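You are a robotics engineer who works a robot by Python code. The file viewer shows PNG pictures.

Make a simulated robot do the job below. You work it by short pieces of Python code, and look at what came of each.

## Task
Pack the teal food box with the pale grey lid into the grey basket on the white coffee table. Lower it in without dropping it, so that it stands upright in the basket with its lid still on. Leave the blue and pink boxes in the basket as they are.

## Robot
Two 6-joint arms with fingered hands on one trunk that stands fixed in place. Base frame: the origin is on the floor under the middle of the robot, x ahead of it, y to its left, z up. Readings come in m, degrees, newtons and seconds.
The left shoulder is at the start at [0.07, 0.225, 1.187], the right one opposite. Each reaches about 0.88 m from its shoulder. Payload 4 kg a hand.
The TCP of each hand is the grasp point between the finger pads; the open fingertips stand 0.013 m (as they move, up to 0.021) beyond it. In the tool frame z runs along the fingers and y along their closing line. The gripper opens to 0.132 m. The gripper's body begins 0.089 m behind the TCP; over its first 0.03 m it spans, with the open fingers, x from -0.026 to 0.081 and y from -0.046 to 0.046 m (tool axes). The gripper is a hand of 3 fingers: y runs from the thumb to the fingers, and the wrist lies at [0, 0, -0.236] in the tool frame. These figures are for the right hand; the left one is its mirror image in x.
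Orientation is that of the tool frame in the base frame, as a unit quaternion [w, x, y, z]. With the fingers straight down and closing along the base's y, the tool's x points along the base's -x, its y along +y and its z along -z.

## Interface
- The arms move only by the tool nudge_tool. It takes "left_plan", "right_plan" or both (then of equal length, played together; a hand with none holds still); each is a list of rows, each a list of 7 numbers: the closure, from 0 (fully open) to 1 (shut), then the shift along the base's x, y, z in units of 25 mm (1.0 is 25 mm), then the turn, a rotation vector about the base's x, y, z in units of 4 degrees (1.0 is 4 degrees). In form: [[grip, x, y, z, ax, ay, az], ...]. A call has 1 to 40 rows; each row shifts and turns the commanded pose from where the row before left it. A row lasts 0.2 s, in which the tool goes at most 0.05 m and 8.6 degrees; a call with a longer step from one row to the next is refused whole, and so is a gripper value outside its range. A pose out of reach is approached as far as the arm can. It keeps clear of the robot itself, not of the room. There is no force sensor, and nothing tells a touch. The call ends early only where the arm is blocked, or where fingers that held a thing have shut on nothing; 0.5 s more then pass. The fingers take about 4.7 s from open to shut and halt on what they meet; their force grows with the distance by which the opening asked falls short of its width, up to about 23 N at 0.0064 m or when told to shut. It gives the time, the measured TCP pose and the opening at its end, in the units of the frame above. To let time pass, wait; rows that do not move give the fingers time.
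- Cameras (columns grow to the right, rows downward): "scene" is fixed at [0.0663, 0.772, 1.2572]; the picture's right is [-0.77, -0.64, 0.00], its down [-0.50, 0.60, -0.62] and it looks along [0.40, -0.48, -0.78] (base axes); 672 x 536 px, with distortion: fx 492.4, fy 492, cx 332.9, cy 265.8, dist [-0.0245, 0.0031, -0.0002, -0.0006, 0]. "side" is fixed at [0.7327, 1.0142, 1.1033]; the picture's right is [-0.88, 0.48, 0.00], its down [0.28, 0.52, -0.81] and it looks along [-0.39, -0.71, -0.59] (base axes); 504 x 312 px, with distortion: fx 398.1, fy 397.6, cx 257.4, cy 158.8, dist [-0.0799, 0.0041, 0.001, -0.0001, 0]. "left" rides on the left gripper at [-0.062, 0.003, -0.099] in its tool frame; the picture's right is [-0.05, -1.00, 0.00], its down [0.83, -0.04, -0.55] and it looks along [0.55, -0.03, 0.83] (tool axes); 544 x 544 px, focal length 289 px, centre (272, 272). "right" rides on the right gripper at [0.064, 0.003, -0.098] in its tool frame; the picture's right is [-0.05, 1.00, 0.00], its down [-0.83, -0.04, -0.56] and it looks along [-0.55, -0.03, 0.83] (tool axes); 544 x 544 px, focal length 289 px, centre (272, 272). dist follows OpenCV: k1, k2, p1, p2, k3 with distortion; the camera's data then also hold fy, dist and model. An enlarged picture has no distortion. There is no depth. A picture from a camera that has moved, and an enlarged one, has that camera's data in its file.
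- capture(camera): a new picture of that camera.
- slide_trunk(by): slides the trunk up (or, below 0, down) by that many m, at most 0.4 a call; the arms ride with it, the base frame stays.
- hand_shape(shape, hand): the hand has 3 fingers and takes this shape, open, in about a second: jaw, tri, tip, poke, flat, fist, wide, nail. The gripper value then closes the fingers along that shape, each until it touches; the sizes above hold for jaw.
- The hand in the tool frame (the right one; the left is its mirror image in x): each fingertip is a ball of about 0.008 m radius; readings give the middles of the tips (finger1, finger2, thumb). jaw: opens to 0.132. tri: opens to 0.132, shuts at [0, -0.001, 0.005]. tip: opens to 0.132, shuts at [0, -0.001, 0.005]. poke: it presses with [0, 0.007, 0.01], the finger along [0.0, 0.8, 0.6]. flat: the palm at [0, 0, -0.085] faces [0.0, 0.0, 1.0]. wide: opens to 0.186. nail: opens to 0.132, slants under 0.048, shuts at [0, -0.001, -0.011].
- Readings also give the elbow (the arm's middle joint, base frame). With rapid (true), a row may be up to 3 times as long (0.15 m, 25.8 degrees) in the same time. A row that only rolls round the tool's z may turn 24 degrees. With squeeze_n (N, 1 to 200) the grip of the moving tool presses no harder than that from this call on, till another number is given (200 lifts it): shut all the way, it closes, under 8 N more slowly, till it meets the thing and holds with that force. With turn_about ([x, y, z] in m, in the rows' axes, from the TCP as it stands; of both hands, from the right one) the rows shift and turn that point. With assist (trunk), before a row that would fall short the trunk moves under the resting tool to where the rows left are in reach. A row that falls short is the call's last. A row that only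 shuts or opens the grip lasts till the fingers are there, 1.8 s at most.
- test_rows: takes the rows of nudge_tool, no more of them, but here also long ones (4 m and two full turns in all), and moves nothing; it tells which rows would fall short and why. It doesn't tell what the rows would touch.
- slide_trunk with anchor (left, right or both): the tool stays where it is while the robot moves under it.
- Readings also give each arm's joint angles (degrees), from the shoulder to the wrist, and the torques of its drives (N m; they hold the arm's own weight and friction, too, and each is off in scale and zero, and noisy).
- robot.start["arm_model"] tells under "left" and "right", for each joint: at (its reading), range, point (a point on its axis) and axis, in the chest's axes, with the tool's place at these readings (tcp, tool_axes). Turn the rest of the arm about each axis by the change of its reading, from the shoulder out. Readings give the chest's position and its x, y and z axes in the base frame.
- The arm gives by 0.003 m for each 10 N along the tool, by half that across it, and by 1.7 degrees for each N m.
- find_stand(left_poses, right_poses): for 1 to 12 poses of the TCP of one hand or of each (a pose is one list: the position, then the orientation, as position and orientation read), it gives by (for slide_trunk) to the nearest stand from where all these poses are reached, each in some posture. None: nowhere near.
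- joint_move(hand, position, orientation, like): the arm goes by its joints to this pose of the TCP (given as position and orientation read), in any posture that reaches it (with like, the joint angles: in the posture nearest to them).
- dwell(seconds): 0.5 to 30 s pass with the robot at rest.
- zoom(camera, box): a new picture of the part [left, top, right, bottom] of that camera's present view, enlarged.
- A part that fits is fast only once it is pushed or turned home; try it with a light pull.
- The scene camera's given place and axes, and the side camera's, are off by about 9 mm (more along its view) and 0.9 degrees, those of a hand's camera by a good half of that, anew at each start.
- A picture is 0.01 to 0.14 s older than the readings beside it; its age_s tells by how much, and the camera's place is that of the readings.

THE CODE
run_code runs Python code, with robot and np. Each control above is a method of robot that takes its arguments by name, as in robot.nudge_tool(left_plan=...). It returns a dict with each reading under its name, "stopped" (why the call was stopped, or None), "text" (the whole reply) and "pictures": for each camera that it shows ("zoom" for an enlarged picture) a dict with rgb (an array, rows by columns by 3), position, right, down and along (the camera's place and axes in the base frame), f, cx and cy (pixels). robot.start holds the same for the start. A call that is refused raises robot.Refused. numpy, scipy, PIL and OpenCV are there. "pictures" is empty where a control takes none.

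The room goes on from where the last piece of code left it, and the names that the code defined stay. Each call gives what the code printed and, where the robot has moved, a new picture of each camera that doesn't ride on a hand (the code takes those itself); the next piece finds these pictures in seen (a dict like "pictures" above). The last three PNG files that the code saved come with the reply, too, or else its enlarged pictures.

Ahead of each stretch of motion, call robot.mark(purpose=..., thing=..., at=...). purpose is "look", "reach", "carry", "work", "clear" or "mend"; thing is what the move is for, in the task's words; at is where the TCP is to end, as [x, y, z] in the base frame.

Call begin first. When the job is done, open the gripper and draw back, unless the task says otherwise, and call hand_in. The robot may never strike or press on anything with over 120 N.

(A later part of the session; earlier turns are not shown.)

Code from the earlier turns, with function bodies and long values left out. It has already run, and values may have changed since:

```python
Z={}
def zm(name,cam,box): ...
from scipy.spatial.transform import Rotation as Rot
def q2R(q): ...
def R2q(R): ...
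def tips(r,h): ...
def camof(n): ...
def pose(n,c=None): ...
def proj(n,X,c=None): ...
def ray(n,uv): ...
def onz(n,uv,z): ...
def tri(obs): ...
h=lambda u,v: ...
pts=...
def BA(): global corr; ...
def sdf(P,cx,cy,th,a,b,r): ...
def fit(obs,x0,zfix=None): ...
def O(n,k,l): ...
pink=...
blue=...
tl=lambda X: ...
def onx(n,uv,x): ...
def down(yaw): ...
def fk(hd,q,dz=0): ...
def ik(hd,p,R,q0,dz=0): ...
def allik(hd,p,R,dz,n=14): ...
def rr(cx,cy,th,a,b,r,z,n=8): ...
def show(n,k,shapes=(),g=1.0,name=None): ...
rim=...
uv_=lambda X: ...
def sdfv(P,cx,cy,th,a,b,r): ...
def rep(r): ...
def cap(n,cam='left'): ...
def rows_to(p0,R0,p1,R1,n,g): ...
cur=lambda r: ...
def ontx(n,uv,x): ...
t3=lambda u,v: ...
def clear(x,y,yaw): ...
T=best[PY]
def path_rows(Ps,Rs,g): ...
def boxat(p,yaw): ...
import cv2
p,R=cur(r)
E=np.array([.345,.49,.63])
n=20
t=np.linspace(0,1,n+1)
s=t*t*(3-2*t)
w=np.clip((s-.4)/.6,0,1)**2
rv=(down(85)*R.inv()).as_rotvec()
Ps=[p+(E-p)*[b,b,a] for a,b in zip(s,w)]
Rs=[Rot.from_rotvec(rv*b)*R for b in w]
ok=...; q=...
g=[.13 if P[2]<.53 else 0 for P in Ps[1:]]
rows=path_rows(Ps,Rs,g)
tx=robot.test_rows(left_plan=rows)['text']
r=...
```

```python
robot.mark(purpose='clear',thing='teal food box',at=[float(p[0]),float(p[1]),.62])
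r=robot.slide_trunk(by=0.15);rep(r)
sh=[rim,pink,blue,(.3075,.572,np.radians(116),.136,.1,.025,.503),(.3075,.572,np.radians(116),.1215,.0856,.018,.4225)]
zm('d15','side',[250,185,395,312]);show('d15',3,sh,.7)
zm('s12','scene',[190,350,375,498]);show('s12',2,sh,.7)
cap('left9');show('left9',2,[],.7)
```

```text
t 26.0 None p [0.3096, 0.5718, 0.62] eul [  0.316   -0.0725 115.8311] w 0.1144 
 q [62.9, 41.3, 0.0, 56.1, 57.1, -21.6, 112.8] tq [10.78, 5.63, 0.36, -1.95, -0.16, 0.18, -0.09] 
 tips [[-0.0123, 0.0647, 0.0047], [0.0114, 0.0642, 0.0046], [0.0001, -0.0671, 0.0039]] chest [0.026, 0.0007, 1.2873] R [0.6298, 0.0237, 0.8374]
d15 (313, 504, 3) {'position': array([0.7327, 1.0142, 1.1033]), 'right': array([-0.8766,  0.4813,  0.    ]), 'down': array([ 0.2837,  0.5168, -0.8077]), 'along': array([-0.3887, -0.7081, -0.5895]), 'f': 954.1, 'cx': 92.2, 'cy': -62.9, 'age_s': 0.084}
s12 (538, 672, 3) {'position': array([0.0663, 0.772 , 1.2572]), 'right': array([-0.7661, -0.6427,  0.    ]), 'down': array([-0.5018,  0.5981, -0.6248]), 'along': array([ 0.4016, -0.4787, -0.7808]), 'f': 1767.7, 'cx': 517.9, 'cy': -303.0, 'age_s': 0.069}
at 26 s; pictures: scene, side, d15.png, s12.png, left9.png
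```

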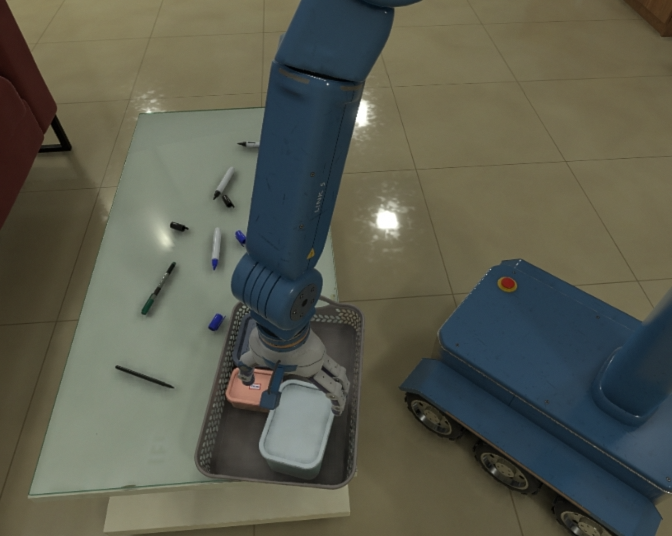

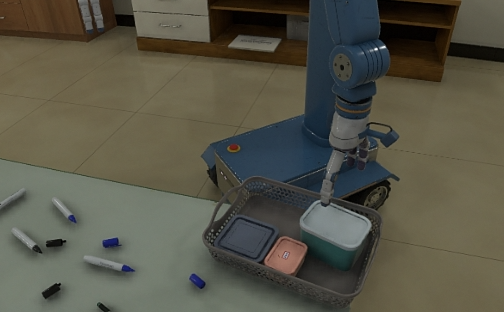

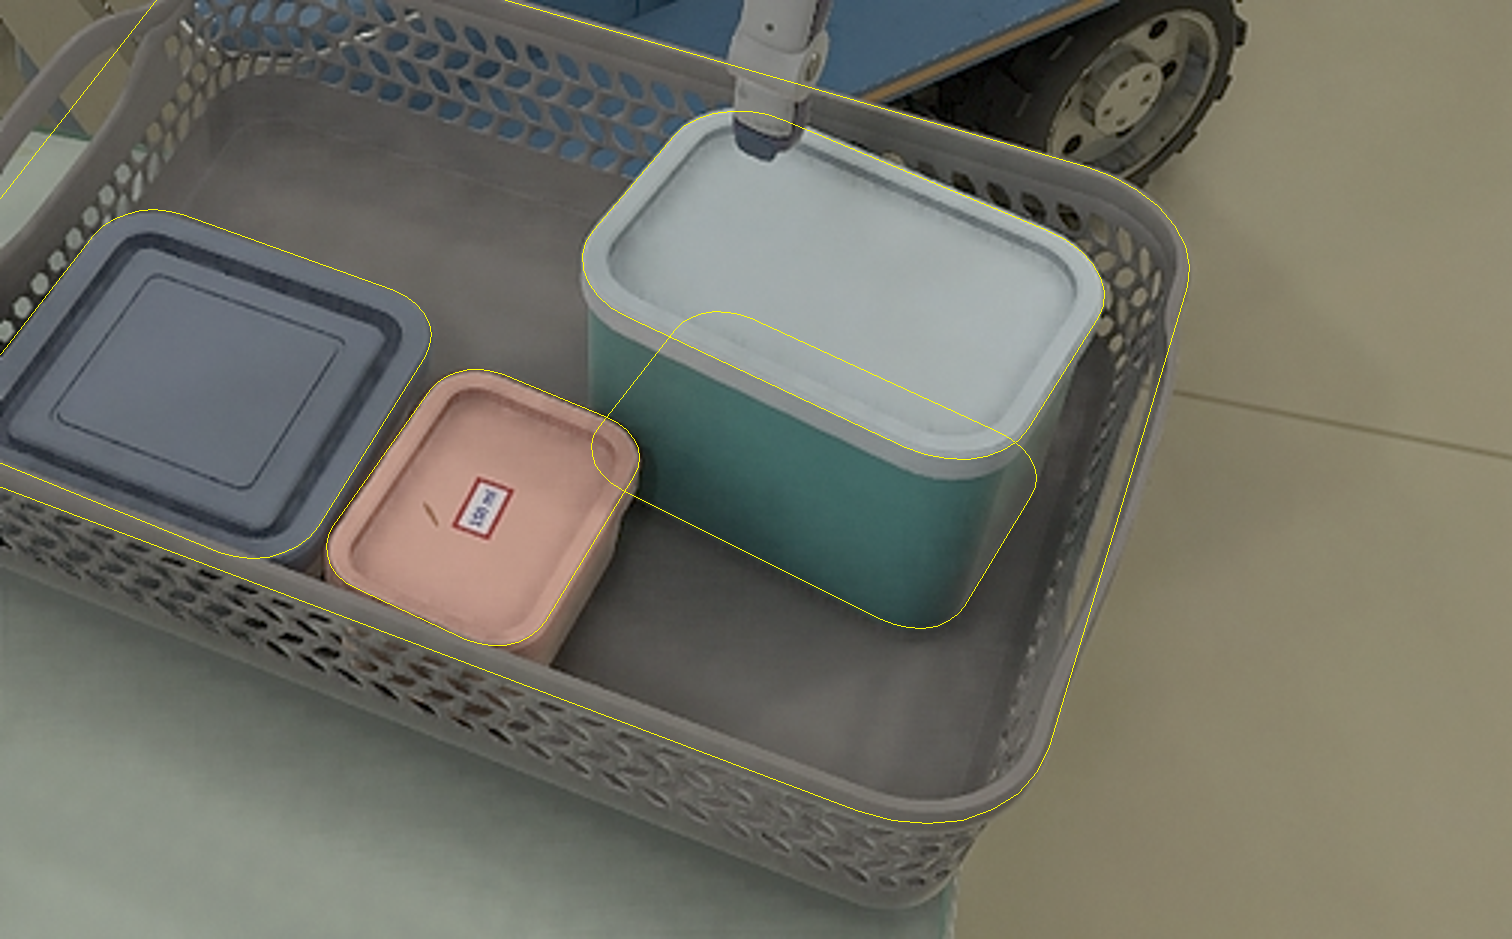

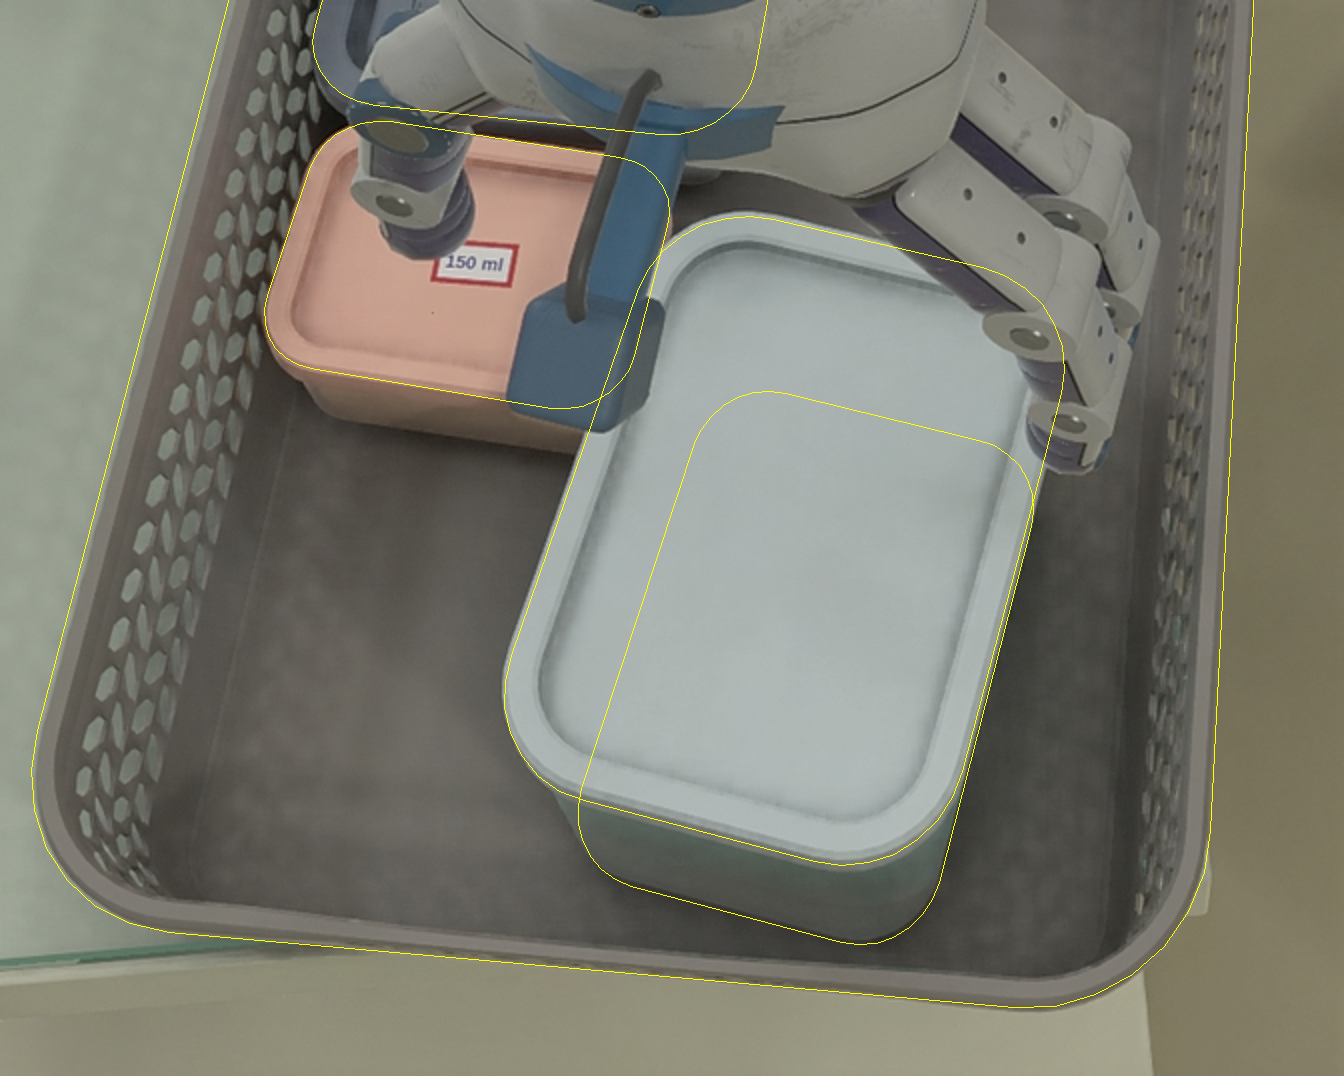

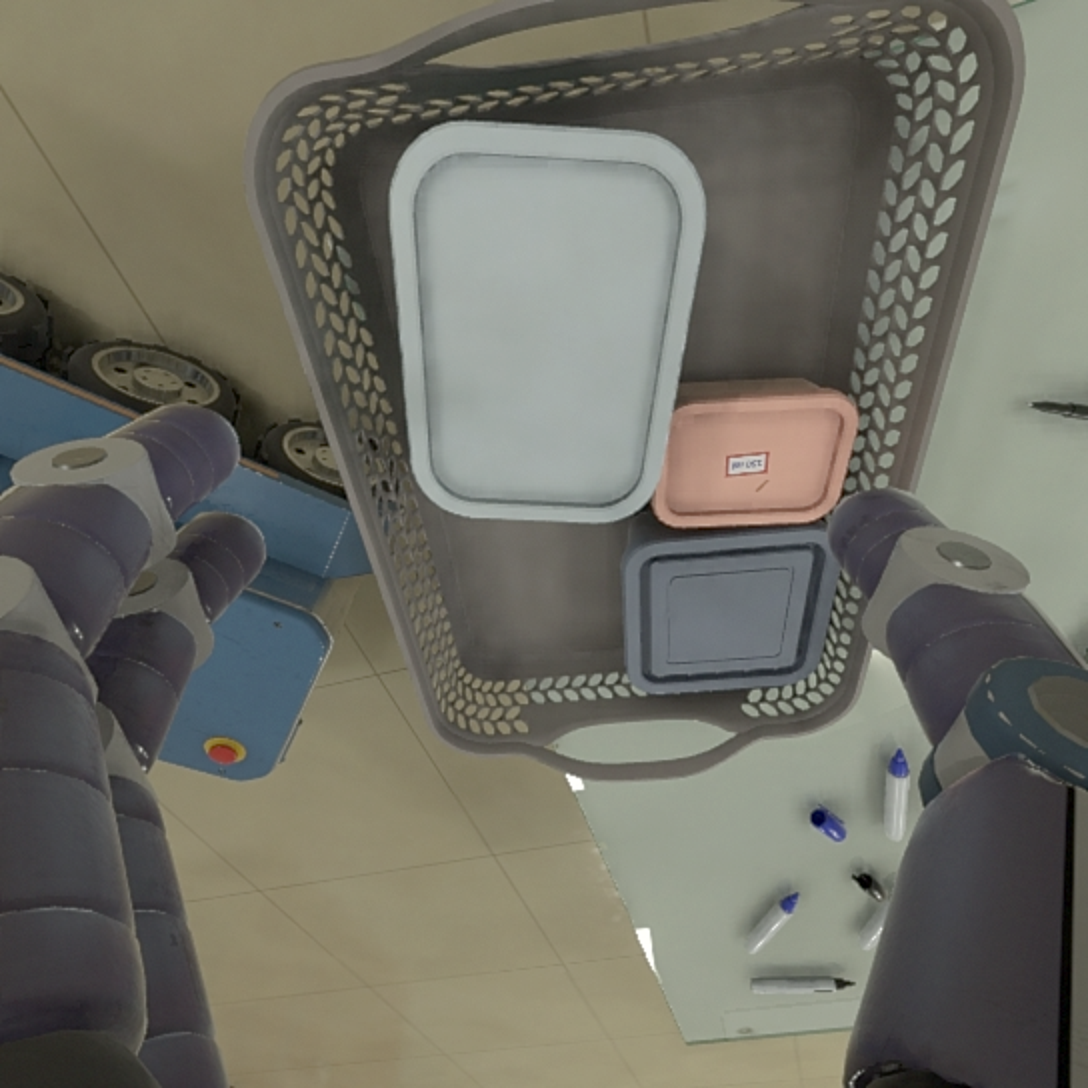

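Request:
hand_in()

```text
Handed in.
```

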